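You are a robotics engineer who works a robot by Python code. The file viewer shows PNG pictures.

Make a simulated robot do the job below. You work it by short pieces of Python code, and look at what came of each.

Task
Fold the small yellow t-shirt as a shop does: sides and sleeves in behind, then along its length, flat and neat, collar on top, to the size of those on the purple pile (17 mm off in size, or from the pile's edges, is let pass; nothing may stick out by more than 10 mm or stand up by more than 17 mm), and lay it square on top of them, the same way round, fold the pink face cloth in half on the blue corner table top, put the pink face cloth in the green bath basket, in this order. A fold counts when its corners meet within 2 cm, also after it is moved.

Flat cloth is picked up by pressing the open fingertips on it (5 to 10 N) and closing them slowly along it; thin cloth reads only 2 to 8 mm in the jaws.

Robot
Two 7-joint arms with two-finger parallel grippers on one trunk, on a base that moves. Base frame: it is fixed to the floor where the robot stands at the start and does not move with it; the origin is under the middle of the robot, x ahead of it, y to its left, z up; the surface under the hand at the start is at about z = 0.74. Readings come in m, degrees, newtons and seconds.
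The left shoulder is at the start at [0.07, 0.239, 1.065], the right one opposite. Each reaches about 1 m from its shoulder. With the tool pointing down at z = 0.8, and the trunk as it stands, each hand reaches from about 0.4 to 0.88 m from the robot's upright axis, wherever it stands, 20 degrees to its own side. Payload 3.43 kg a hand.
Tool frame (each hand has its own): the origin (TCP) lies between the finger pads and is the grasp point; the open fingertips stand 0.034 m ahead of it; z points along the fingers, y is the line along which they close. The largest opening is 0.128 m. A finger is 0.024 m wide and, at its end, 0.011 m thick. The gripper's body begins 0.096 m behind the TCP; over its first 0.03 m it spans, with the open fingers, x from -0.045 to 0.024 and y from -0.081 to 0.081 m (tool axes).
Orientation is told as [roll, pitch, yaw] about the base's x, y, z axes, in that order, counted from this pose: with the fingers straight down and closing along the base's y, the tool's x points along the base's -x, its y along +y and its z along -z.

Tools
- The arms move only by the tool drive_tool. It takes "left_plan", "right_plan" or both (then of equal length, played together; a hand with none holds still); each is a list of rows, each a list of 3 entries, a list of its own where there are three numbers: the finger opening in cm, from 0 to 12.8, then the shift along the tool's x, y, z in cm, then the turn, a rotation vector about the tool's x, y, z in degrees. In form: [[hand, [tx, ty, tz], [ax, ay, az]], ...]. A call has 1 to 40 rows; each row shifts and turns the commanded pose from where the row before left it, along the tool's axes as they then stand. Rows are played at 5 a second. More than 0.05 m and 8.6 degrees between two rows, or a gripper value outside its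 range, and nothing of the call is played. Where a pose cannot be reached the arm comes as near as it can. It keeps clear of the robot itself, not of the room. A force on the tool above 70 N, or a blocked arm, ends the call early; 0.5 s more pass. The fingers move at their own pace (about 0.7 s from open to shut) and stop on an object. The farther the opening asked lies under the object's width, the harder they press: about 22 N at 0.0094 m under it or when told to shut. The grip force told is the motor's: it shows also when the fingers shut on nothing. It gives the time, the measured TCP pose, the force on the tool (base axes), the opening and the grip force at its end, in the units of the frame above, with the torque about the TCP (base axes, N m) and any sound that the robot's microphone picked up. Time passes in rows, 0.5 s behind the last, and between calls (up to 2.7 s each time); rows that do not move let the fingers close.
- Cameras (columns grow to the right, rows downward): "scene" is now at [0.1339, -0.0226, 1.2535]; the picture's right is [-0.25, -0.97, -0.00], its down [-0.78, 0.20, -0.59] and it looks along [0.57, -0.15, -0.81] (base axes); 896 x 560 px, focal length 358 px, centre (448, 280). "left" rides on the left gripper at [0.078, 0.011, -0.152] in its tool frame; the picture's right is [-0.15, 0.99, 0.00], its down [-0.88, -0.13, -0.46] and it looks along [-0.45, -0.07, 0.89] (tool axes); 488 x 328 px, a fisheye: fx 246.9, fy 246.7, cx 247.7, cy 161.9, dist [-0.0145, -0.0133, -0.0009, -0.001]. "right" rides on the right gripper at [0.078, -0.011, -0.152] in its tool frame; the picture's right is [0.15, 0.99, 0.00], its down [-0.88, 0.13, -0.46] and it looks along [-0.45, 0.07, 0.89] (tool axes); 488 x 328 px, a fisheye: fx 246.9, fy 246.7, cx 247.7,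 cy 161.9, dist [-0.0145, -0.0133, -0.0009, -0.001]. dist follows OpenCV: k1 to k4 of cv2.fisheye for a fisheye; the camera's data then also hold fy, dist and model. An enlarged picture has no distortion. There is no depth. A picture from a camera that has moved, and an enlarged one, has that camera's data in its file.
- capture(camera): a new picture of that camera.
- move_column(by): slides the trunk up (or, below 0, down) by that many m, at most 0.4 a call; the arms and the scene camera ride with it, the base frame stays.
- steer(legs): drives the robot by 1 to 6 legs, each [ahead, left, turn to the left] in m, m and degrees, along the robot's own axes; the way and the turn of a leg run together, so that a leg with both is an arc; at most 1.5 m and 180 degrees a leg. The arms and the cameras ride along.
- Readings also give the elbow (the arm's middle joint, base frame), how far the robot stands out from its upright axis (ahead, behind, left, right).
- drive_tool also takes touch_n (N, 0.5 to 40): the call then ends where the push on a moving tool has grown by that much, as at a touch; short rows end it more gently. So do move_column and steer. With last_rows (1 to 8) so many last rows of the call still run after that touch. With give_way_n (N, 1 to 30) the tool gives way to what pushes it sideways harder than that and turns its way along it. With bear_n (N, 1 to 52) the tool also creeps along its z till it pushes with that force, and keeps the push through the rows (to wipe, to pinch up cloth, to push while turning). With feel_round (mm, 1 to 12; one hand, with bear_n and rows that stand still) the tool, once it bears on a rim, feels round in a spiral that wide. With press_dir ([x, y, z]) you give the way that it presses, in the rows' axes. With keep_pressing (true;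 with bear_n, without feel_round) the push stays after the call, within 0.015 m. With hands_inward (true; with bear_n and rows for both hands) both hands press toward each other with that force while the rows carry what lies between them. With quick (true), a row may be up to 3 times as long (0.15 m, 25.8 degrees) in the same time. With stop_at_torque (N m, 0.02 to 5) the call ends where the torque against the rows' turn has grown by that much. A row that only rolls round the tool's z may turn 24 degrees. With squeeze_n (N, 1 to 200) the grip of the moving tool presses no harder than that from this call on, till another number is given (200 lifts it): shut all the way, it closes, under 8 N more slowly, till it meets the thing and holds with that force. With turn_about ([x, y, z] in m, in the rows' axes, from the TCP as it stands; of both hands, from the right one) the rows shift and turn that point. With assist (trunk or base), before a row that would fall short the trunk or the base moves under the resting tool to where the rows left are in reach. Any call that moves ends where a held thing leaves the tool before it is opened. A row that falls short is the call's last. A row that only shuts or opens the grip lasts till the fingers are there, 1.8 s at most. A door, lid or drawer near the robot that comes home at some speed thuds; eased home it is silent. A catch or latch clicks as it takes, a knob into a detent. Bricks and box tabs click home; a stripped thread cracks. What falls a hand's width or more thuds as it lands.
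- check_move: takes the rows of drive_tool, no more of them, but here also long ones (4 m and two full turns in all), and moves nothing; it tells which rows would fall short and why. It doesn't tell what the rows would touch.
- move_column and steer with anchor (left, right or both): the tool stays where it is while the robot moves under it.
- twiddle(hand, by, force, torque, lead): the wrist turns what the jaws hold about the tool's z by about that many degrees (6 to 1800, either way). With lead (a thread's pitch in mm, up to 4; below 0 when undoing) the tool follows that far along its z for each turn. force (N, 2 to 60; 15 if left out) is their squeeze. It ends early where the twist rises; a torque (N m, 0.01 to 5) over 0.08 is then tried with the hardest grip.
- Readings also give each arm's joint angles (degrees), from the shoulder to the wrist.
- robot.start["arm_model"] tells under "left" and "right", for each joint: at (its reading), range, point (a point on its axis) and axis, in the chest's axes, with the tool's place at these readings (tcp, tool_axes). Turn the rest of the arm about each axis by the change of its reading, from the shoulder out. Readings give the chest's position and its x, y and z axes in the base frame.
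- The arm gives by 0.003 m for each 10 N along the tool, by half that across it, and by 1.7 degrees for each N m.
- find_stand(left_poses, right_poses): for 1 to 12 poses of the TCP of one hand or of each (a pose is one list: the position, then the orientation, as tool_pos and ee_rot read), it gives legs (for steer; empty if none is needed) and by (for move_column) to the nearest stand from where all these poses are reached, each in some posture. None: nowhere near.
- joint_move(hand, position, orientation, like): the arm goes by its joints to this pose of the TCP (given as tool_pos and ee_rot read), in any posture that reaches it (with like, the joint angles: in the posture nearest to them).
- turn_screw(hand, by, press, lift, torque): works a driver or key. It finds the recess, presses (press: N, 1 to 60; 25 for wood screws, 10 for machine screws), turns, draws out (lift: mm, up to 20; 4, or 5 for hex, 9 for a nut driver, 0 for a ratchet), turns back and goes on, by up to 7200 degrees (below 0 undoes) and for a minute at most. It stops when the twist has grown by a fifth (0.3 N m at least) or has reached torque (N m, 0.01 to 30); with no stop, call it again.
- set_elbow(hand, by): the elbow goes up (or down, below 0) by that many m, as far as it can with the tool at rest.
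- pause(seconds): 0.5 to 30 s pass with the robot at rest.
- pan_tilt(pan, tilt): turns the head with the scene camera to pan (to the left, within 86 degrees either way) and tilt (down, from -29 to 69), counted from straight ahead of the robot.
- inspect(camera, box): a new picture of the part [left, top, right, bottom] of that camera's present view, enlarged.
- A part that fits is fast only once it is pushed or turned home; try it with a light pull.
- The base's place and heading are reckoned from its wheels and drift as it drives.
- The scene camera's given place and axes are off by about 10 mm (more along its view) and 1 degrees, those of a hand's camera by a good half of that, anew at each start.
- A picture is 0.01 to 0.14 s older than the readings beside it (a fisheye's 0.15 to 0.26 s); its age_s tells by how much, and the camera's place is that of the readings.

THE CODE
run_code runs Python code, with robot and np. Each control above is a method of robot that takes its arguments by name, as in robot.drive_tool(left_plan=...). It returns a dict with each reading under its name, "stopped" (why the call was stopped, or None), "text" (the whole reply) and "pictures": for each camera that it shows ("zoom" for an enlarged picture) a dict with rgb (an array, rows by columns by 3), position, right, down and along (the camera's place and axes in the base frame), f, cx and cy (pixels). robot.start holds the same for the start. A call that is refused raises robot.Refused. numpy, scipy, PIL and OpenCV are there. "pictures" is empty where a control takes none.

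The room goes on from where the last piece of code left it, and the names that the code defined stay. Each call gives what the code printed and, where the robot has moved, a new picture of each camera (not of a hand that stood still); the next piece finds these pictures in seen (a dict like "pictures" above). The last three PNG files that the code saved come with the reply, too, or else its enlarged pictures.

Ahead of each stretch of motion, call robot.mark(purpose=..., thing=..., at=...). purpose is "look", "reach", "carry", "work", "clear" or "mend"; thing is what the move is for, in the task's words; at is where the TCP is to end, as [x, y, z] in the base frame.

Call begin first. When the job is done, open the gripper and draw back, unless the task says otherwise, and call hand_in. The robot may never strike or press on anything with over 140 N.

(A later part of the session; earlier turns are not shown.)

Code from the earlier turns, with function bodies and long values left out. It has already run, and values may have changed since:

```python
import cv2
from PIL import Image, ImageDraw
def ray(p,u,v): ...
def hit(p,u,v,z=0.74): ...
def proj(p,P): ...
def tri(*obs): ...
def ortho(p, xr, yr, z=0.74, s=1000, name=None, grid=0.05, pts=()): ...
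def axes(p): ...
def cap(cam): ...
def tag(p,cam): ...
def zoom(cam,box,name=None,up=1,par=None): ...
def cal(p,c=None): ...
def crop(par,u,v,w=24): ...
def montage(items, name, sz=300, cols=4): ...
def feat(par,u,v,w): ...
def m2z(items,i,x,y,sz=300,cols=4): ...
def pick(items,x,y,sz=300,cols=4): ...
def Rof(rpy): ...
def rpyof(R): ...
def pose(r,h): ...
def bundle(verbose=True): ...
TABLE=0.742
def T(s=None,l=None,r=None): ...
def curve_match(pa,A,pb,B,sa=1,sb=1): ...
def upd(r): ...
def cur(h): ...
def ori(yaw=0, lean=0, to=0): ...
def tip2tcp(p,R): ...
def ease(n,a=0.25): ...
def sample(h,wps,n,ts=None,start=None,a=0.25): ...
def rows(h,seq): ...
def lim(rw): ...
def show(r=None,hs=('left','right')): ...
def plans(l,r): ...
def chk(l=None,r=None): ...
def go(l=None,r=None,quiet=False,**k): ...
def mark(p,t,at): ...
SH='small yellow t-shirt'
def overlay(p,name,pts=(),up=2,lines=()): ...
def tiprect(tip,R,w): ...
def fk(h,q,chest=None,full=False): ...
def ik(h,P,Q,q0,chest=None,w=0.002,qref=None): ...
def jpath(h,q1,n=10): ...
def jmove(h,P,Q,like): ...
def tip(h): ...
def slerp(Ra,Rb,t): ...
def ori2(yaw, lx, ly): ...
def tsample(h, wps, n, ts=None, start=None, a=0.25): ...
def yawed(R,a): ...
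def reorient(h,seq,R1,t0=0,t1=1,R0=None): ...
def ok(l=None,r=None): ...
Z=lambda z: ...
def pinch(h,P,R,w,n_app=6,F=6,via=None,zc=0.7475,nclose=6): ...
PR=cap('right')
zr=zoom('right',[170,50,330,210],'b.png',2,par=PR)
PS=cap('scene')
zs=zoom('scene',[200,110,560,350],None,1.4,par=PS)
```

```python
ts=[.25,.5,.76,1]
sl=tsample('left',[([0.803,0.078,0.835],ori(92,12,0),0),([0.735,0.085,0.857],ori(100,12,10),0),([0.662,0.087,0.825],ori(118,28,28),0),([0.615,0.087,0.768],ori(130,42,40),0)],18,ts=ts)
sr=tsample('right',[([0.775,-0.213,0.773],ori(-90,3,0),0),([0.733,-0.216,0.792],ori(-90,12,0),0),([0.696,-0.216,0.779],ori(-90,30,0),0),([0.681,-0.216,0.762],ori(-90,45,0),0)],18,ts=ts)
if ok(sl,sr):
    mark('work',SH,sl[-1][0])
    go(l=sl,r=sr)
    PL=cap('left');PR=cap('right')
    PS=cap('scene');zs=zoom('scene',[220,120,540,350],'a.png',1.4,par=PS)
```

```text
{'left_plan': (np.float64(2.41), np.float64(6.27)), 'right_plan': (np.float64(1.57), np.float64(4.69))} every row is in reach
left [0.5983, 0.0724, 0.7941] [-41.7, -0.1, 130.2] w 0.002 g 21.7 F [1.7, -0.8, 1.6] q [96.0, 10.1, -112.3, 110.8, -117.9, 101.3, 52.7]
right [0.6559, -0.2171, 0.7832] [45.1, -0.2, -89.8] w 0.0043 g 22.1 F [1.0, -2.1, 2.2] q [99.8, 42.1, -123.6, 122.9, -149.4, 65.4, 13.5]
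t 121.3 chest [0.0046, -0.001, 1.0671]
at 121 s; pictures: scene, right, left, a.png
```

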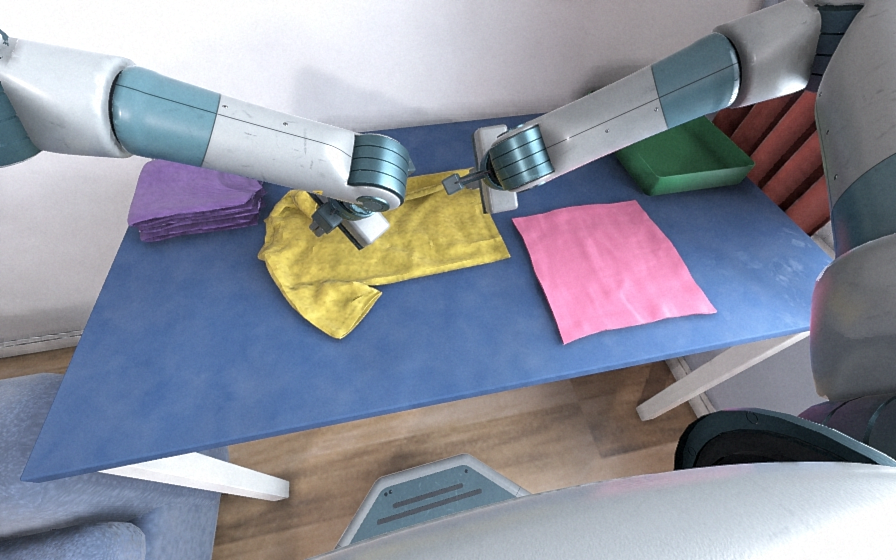

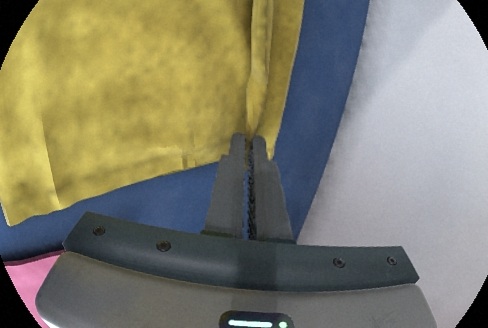

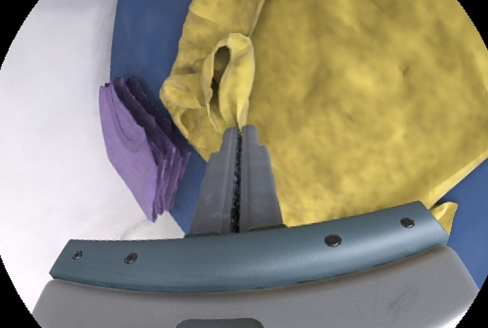

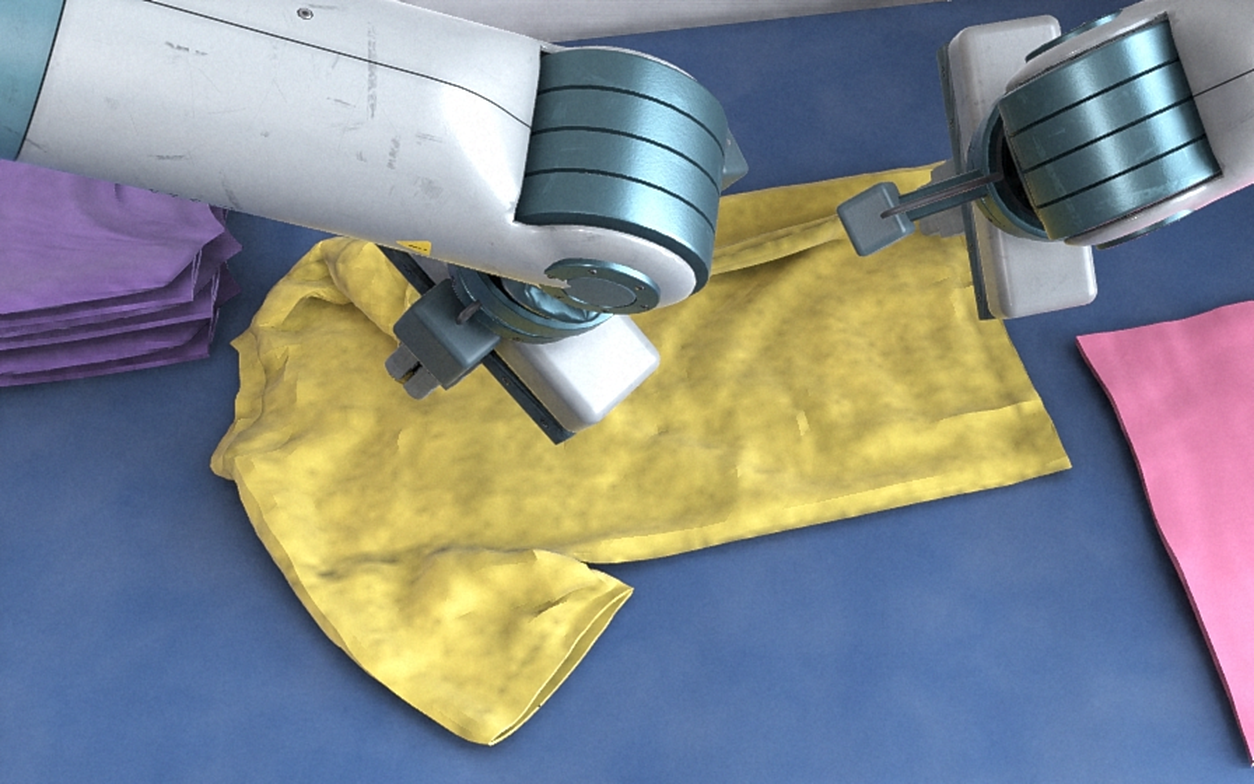

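```python
zl=zoom('left',[140,0,320,180],'a.png',2,par=PL)
zr=zoom('right',[180,0,360,180],'b.png',2,par=PR)
I1=ortho(cal(PL),(0.54,0.80),(-0.12,0.22),z=TABLE+.008,s=2400,name='t1.png',grid=0.02)
I2=ortho(cal(PR),(0.54,0.80),(-0.26,-0.06),z=TABLE+.008,s=2400,name='t2.png',grid=0.02)
def side(names,out):
    Is=[Image.open(n) for n in names];M=Image.new('RGB',(sum(i.width for i in Is),max(i.height for i in Is)));x=0
    for i in Is: M.paste(i,(x,0));x+=i.width
    M.save(out)
side(['t1.png','t2.png'],'c.png')
import os;os.remove('t1.png');os.remove('t2.png')
```

```text
at 121 s; pictures: a.png, b.png, c.png
```

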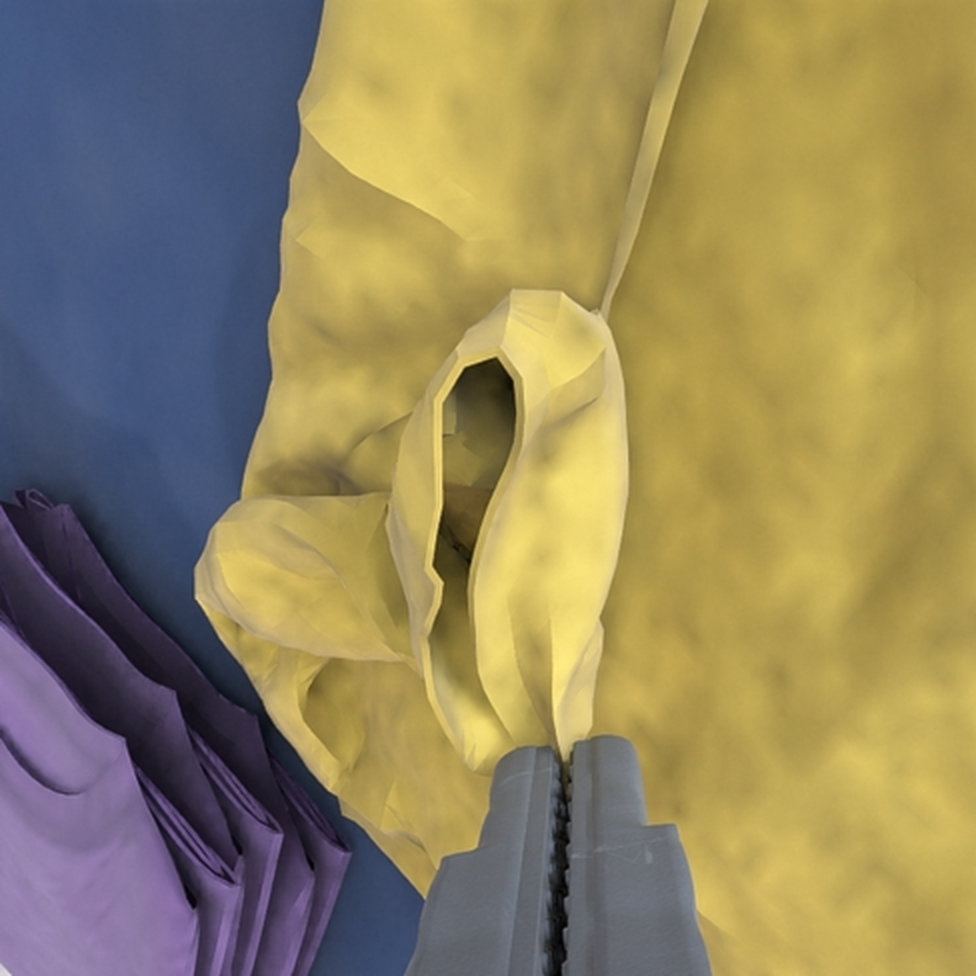

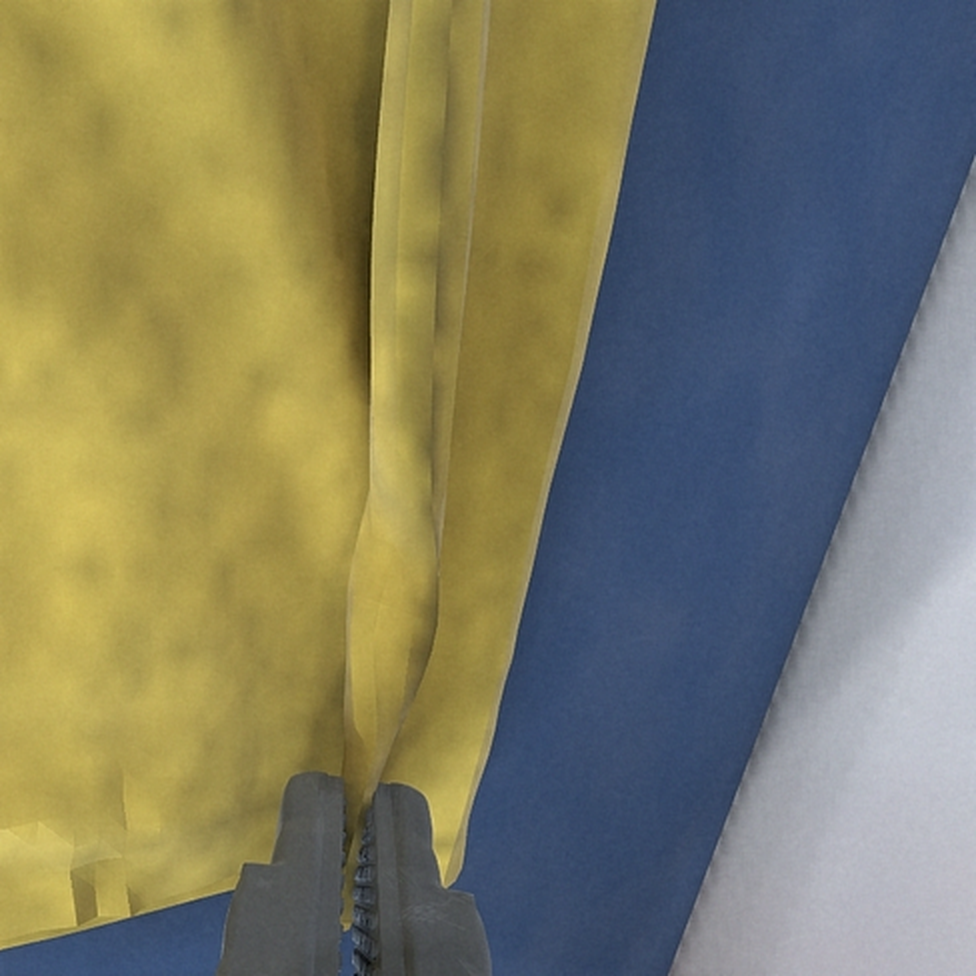

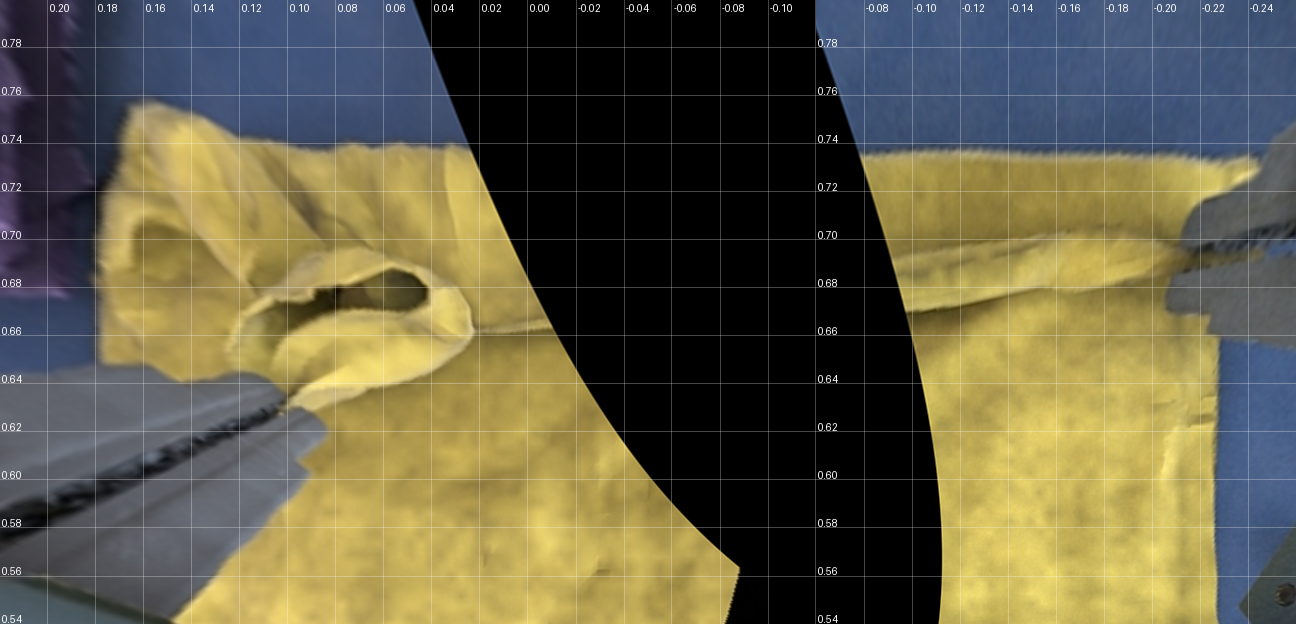

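```python
def release(h,back,wps,n,w=1.8,ts=None):
    p,R=cur(h);t=tip(h)
    s=[(p,R,w),(p+[0,0,.001],R,w)]
    return s+tsample(h,[(t+np.array(back),R,w)]+wps,n,ts=ts,start=s[-1])
sl=release('left',[-0.024,-0.02,0.012],[([0.56,0.08,0.83],ori(115,25,40),2.2),([0.53,0.15,0.89],ori(95,0,0),2.6)],13,ts=[.22,.55,1])
sr=release('right',[-0.03,0,0.012],[([0.62,-0.225,0.81],ori(-90,25,0),2.2),([0.57,-0.235,0.85],ori(-90,0,0),2.6)],13,ts=[.22,.55,1])
if ok(sl,sr):
    mark('clear',SH,sl[-1][0])
    go(l=sl,r=sr)
    PL=cap('left');PR=cap('right')
    PS=cap('scene');zs=zoom('scene',[220,120,540,350],'a.png',1.4,par=PS)
    zl=zoom('left',[60,0,280,170],'b.png',2,par=PL)
```

```text
{'left_plan': (np.float64(2.22), np.float64(6.66)), 'right_plan': (np.float64(1.56), np.float64(5.72))} every row is in reach
left [0.5302, 0.1498, 0.9232] [-0.1, 0.2, 95.0] w 0.027 g 0.0 F [-0.6, -0.1, -0.3] q [105.2, 37.1, -94.2, 114.8, -77.2, 89.3, -7.9]
right [0.5701, -0.2358, 0.8834] [-0.2, 0.1, -90.1] w 0.0243 g 0.1 F [0.5, 0.0, -0.1] q [118.1, 41.5, -120.5, 109.7, -73.5, 73.2, -29.7]
t 130.6 chest [0.0045, -0.0003, 1.0645]
at 131 s; pictures: scene, right, left, a.png, b.png
```

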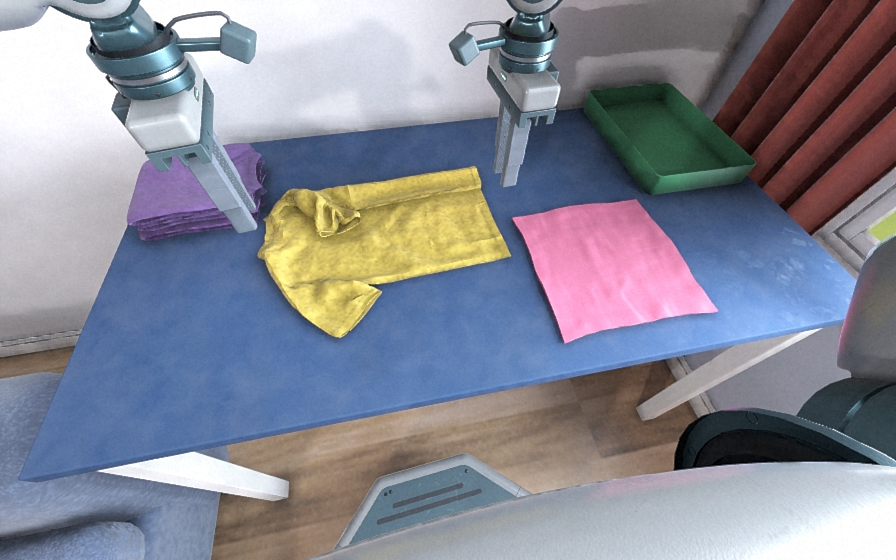

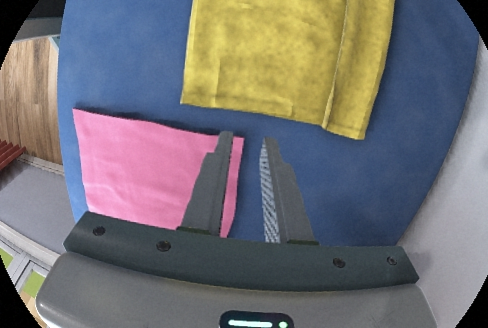

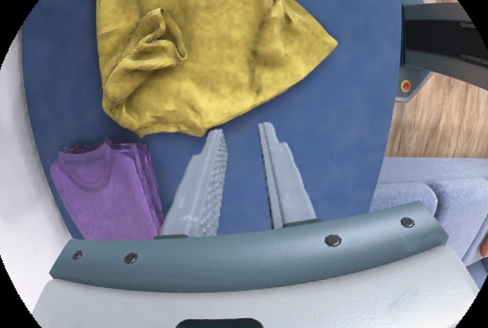

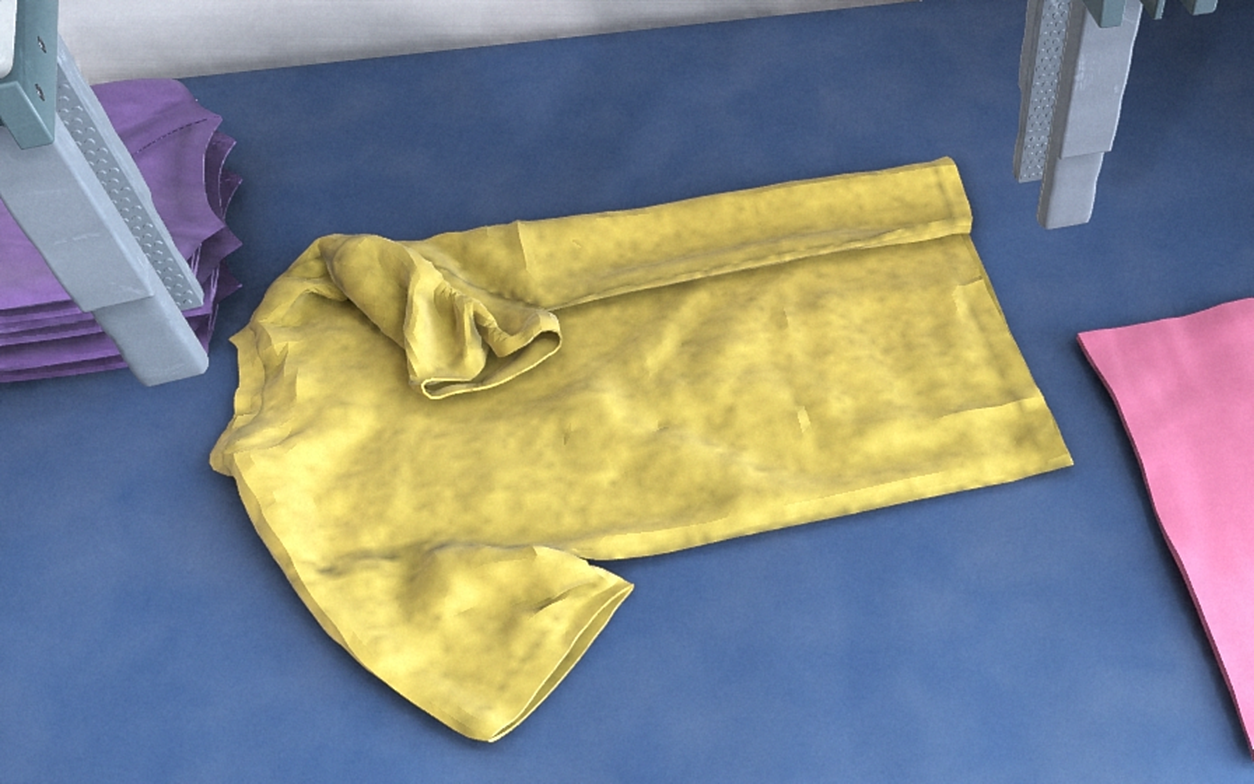

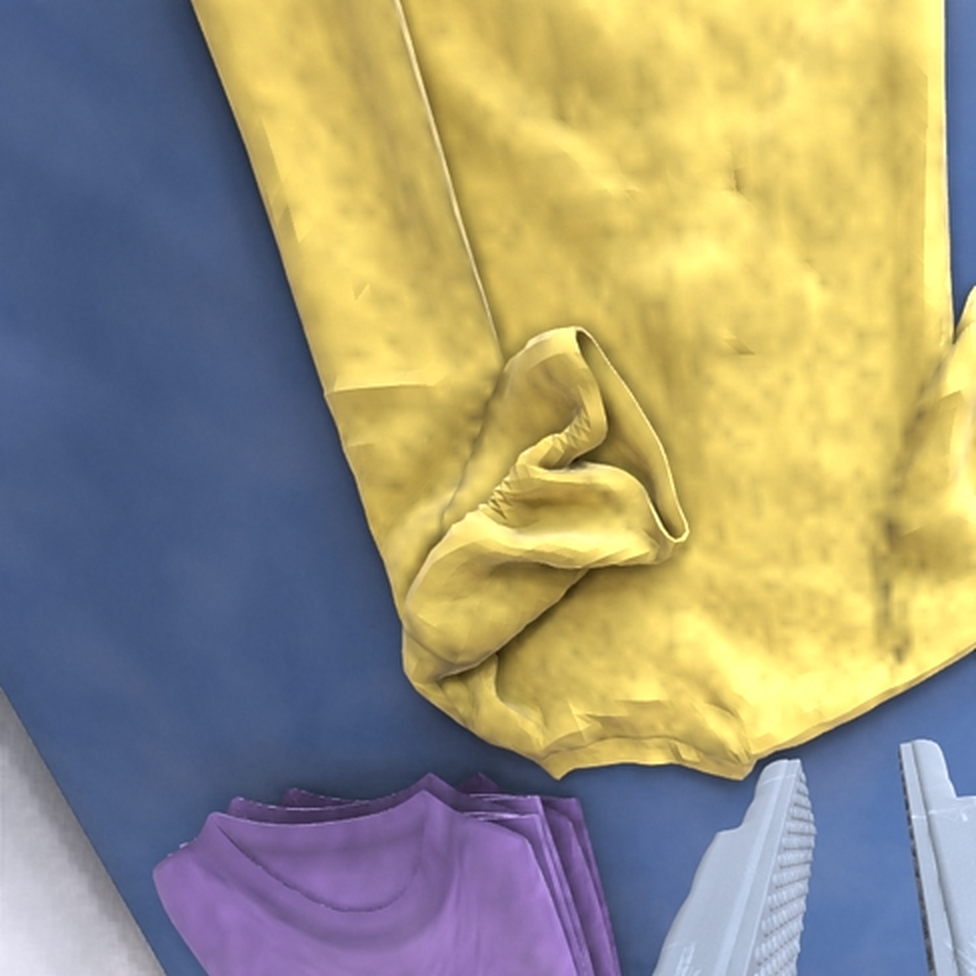

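```python
from scipy.ndimage import gaussian_filter, uniform_filter, median_filter
import matplotlib
matplotlib.use('Agg')
import matplotlib.pyplot as plt
def heights(pa,pb,xr,yr,z0=0.738,z1=0.80,s=1500,sig=5,name='h.png',base=TABLE,vmax=40):
    zs_=np.arange(z0,z1,0.001);C=[]
    def prep(im):
        g=np.log(im[...,:2].astype(np.float32).mean(-1)+8);g=gaussian_filter(g,1.0);return g-gaussian_filter(g,6)
    for z in zs_:
        a=prep(ortho(pa,xr,yr,z,s));b=prep(ortho(pb,xr,yr,z,s))
        C.append(gaussian_filter(a*b,sig)/np.sqrt(gaussian_filter(a*a,sig)*gaussian_filter(b*b,sig)+1e-9))
    C=np.array(C);C=gaussian_filter(C,(1,3,3));H=median_filter(zs_[C.argmax(0)],7);cf=C.max(0)
    fig,ax=plt.subplots(1,2,figsize=(15,7.5));ext=[yr[1],yr[0],xr[0],xr[1]]
    ax[0].imshow(ortho(pb,xr,yr,base+0.012,s),extent=ext);m=ax[1].imshow(np.where(cf>0.35,(H-base)*1000,np.nan),extent=ext,cmap='turbo',vmin=0,vmax=vmax);plt.colorbar(m,ax=ax[1],shrink=.7)
    plt.tight_layout();plt.savefig(name,dpi=90);plt.close();return H,cf
try:
    zs2=zoom('scene',[250,165,400,275],'a.png',1.3,par=PS);zl2=zoom('left',[85,0,235,150],'b.png',2,par=PL)
    H,cf=heights(cal(zs2),cal(zl2),(0.55,0.76),(-0.02,0.21))
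except Exception as e: print(repr(e))
```

```text
Traceback (most recent call last):
  File "code69", line 3, in <module>
    import matplotlib
ModuleNotFoundError: No module named 'matplotlib'
at 131 s; pictures: none, as the robot has not moved
```

```python
from scipy.ndimage import gaussian_filter, uniform_filter, median_filter
def gridimg(im,xr,yr,s,grid=0.02):
    I=Image.fromarray(im);D=ImageDraw.Draw(I,'RGBA');W,H=I.size
    for x in np.arange(np.ceil(xr[0]/grid)*grid,xr[1],grid):
        r=(xr[1]-x)*s;D.line([(0,r),(W,r)],fill=(255,255,255,70));D.text((2,r-11),'%.2f'%x,fill=(255,255,255,255))
    for y in np.arange(np.ceil(yr[0]/grid)*grid,yr[1],grid):
        c=(yr[1]-y)*s;D.line([(c,0),(c,H)],fill=(255,255,255,70));D.text((c+2,2),'%.2f'%y,fill=(255,255,255,255))
    return I
def heights(pa,pb,xr,yr,z0=0.738,z1=0.80,s=1500,sig=5,name='h.png',base=None,vmax=40,zv=0.012):
    base=TABLE if base is None else base
    zs_=np.arange(z0,z1,0.001);C=[]
    def prep(im):
        g=np.log(im[...,:2].astype(np.float32).mean(-1)+8);g=gaussian_filter(g,1.0);return g-gaussian_filter(g,6)
    for z in zs_:
        a=prep(ortho(pa,xr,yr,z,s));b=prep(ortho(pb,xr,yr,z,s))
        C.append(gaussian_filter(a*b,sig)/np.sqrt(gaussian_filter(a*a,sig)*gaussian_filter(b*b,sig)+1e-9))
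    C=np.array(C);C=gaussian_filter(C,(1,3,3));H=median_filter(zs_[C.argmax(0)],7);cf=C.max(0)
    col=cv2.applyColorMap(np.clip((H-base)*1000/vmax*255,0,255).astype(np.uint8),cv2.COLORMAP_TURBO)[...,::-1].copy();col[cf<0.35]=40
    col=cv2.resize(col,None,fx=2,fy=2,interpolation=cv2.INTER_NEAREST)
    A=gridimg(ortho(pb,xr,yr,base+zv,2*s),xr,yr,2*s);B=gridimg(col,xr,yr,2*s);D=ImageDraw.Draw(B);st=int(0.02*s)
    for i in range(st//2,H.shape[0],st):
        for j in range(st//2,H.shape[1],st):
            if cf[i,j]>0.35: D.text((2*j-6,2*i-5),'%d'%round((H[i,j]-base)*1000),fill=(255,255,255),stroke_width=1,stroke_fill=(0,0,0))
    M=Image.new('RGB',(A.width+B.width,A.height));M.paste(A,(0,0));M.paste(B,(A.width,0));M.save(name);return H,cf
zs2=zoom('scene',[250,165,400,275],'a.png',1.3,par=PS);zl2=zoom('left',[85,0,235,150],'b.png',2,par=PL)
H,cf=heights(cal(zs2),cal(zl2),(0.55,0.76),(-0.02,0.21))
```

```text
at 131 s; pictures: a.png, b.png, h.png
```

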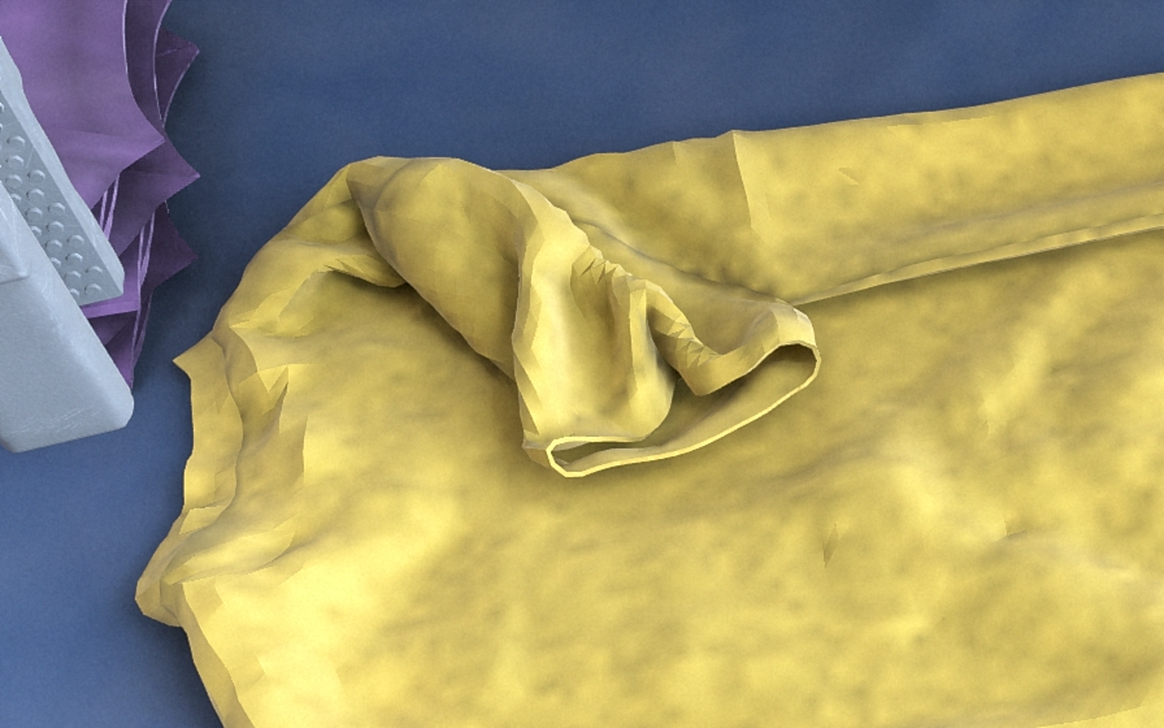

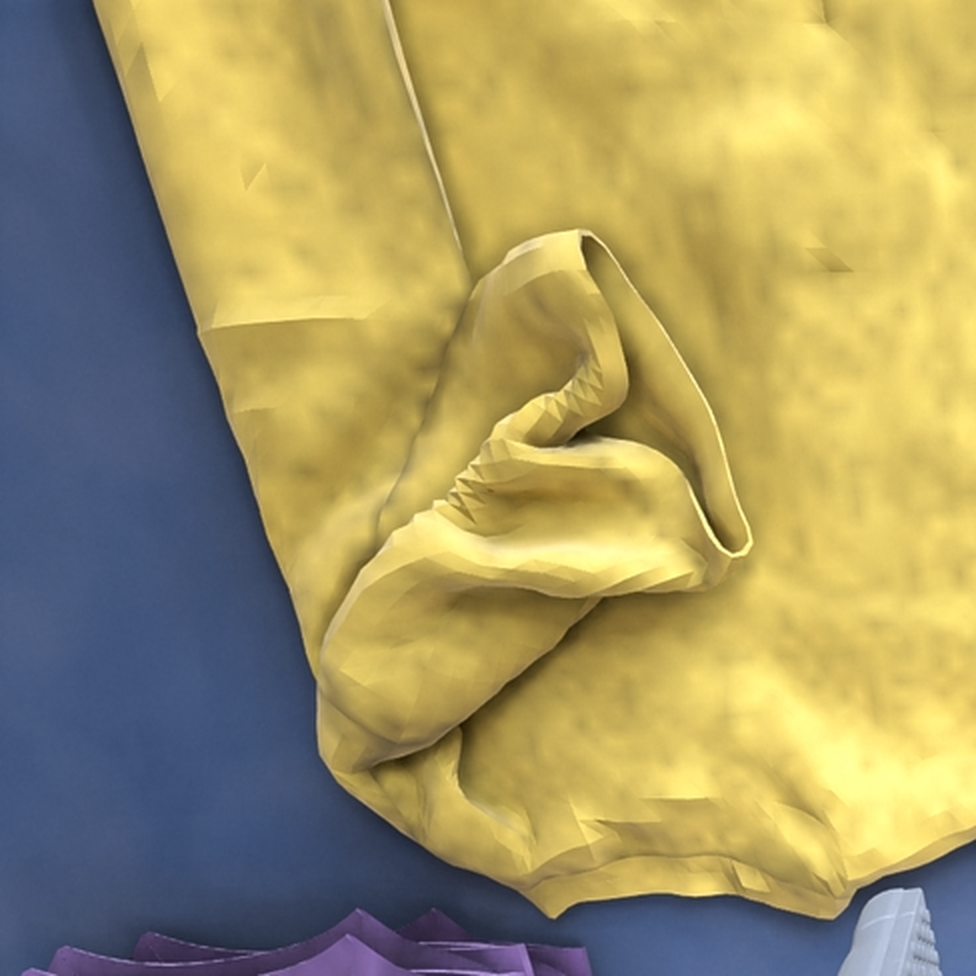

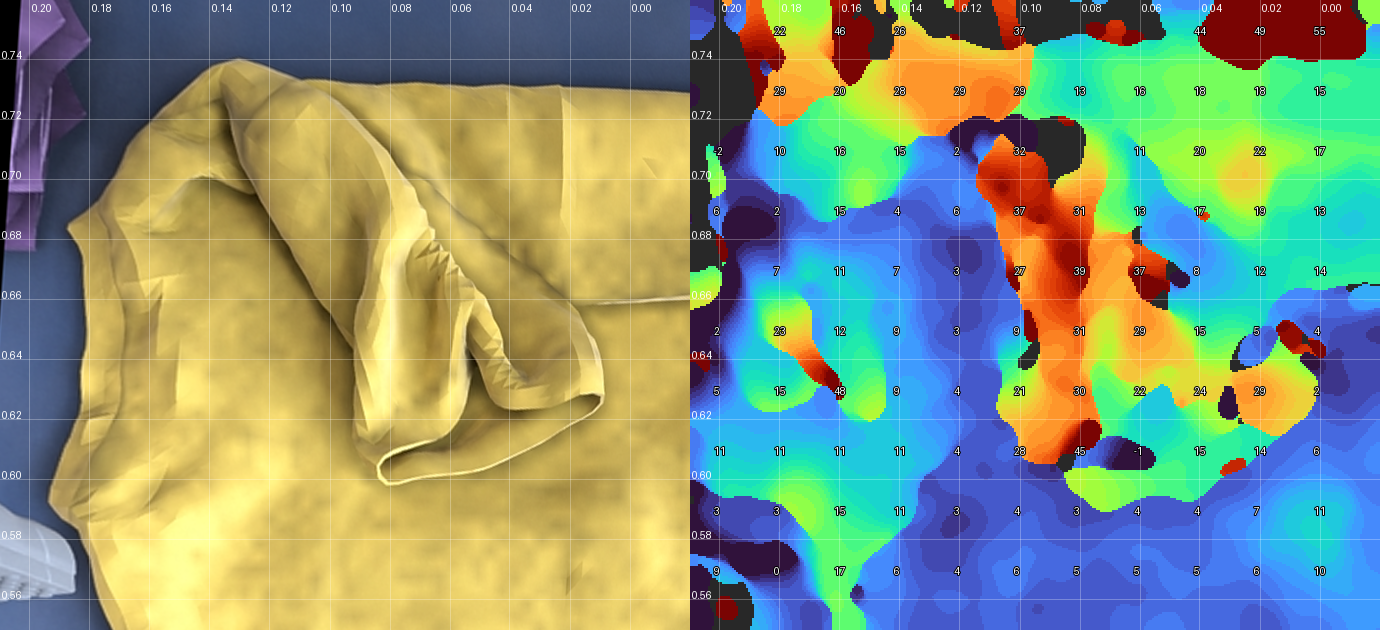

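```python
cs,cl=cal(zs2),cal(zl2)
curve_match(cs,[(525,200),(522,260),(518,330),(525,400),(530,440)],cl,[(380,560),(425,530),(480,550),(560,570),(640,575),(720,565)],1.3,2)
Rr=ori(175)
sl=tsample('left',[([0.64,0.10,0.83],ori(155),2.6),([0.672,0.083,0.80],Rr,2.6)],13,ts=[.72,1])
if ok(sl):
    mark('mend',SH,tip2tcp([0.672,0.083,0.765],Rr))
    go(l=sl)
    PL=cap('left');zl=zoom('left',[170,40,330,200],None,2,par=PL);overlay(zl,'b.png',lines=tiprect(np.array([0.672,0.083,0.766]),Rr,0.026))
```

```text
(525, 200) (array([0.6509, 0.0763, 0.8105]), [0.0, 0.0]) [464.8276 544.4828]
(522, 260) (array([0.6435, 0.0811, 0.7973]), [0.0001, 0.0001]) [526.8966 561.7241]
(518, 330) (array([0.6255, 0.0852, 0.7898]), [0.0001, 0.0001]) [615.1724 573.4483]
(525, 400) (array([0.6007, 0.0851, 0.7886]), [0.0, 0.0]) [714.4828 565.6897]
(530, 440) (array([0.6033, 0.087 , 0.7722]), [0.0015, 0.0015]) [720. 565.]
{'left_plan': (np.float64(1.81), np.float64(7.82))} every row is in reach
left [0.6721, 0.0821, 0.8335] [-0.1, -0.3, 174.8] w 0.027 g 0.2 F [-0.4, -0.4, 0.5] q [97.8, 20.6, -101.7, 83.2, -81.6, 82.1, 56.1]
t 133.7 chest [0.005, -0.0008, 1.0649]
at 134 s; pictures: scene, left, b.png
```

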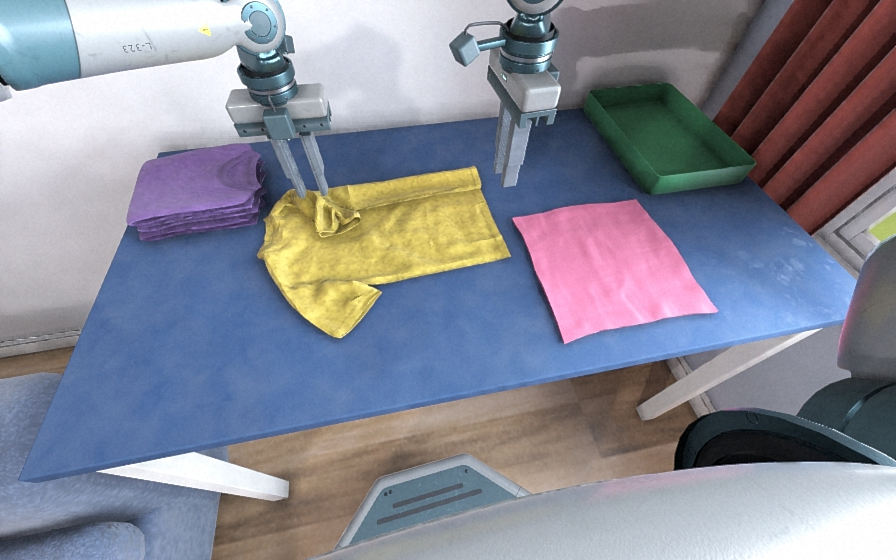

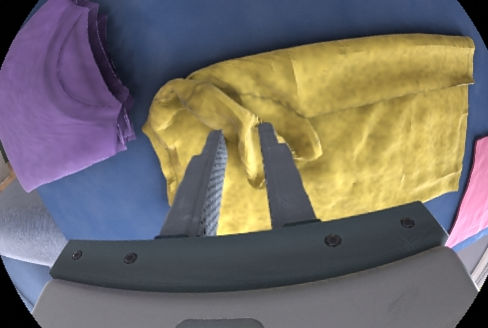

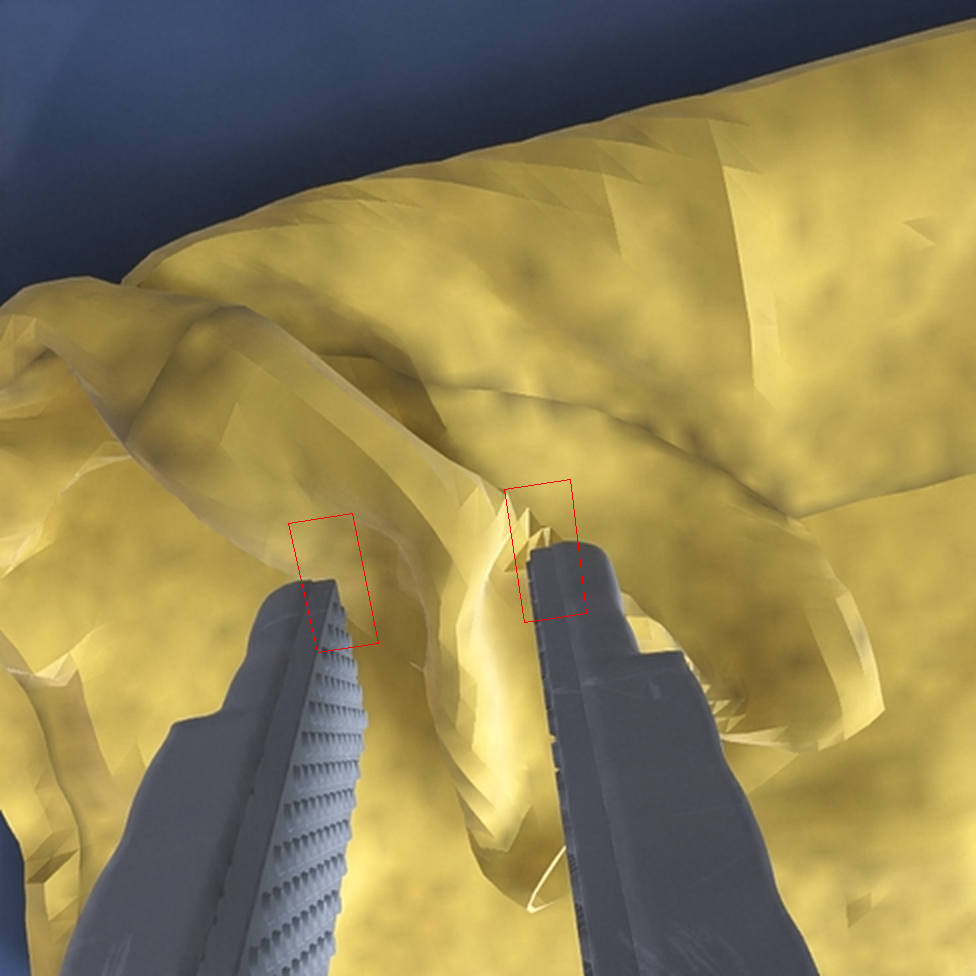

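```python
P=np.array([0.667,0.083,0.7635])
sl=tsample('left',[(P,Rr,2.6)],4)
sl+=[(sl[-1][0],Rr,g) for g in(1.7,0.8,0,0)]
sl+=tsample('left',[([0.664,0.10,0.776],ori(180,10,-80),0),([0.655,0.136,0.765],ori(195,35,-70),0)],8,ts=[.4,1],start=sl[-1])
if ok(sl):
    mark('mend',SH,sl[-1][0])
    go(l=sl)
    PL=cap('left');zl=zoom('left',[150,20,370,240],'b.png',2,par=PL)
    PS=cap('scene');zs2=zoom('scene',[250,165,400,275],'a.png',1.3,par=PS)
```

```text
{'left_plan': (np.float64(1.38), np.float64(7.37))} every row is in reach
left [0.6483, 0.1553, 0.7933] [35.0, 3.0, -164.4] w 0.0025 g 22.1 F [-0.8, -1.4, 0.7] q [84.2, 48.1, -93.6, 102.3, -84.1, 49.5, 64.5]
t 138.3 chest [0.0045, 0.0003, 1.0653]
at 138 s; pictures: scene, left, b.png, a.png
```

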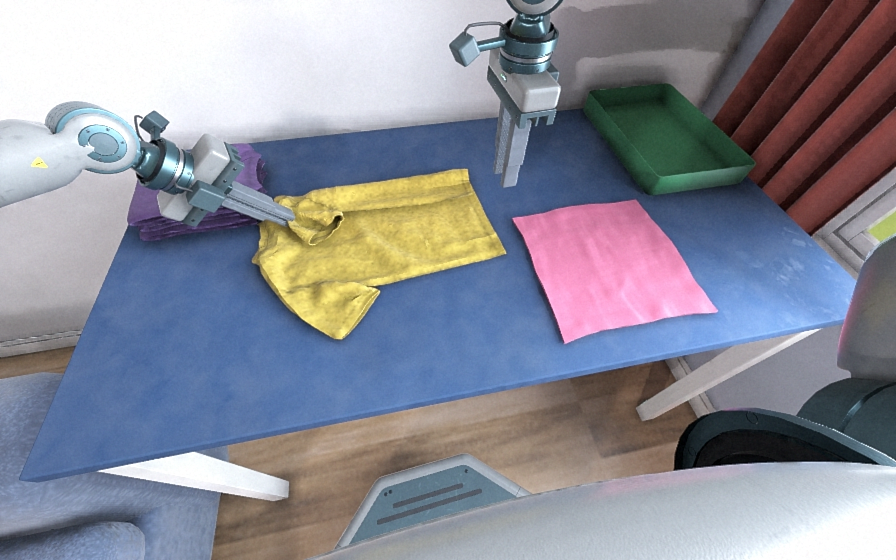

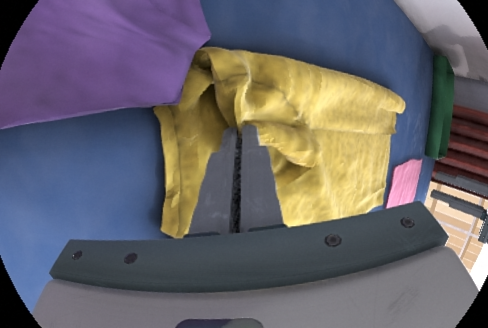

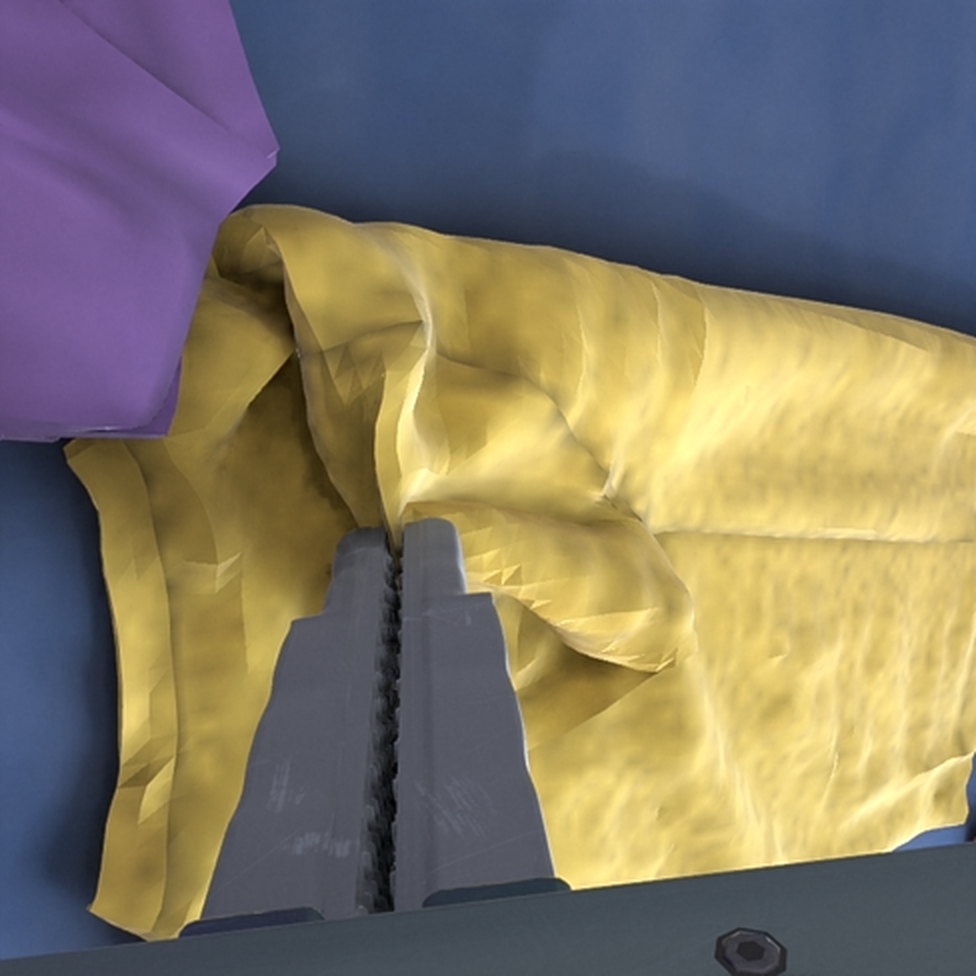

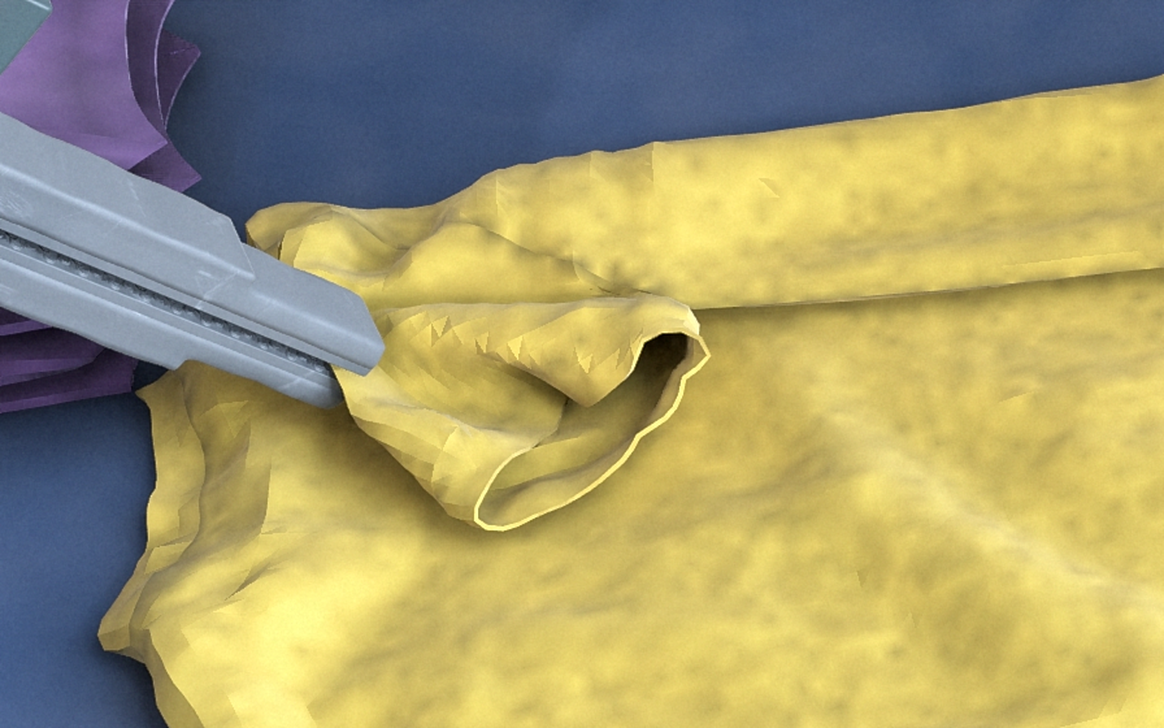

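```python
sl=release('left',[-0.006,0.016,0.02],[([0.61,0.155,0.84],ori(165,18,-70),2.2),([0.55,0.16,0.885],ori(125,0,0),2.6)],14,ts=[.16,.55,1])
if ok(sl):
    mark('clear',SH,sl[-1][0])
    go(l=sl)
    PL=cap('left');PS=cap('scene');PR=cap('right')
    zs=zoom('scene',[220,120,540,350],None,1.4,par=PS)
    ortho(cal(zs),(0.38,0.80),(-0.26,0.24),z=TABLE+.006,s=2300,name='a.png',grid=0.02)
    uv=proj(cal(PL),[0.66,0.10,0.755]);zl2=zoom('left',[uv[0]-85,max(uv[1]-85,0),uv[0]+85,max(uv[1]-85,0)+170],'b.png',2,par=PL)
    zs2=zoom('scene',[245,165,395,275],None,1.3,par=PS)
    H,cf=heights(cal(zs2),cal(zl2),(0.55,0.76),(-0.01,0.22))
```

```text
{'left_plan': (np.float64(1.66), np.float64(8.47))} every row is in reach
left [0.5498, 0.1585, 0.9182] [-0.2, -0.1, 125.2] w 0.0255 g 0.0 F [-0.3, 0.1, 0.3] q [105.5, 37.1, -96.2, 111.6, -77.7, 88.5, 18.9]
t 142.3 chest [0.0045, -0.0003, 1.0649]
at 142 s; pictures: scene, left, a.png, b.png, h.png
```

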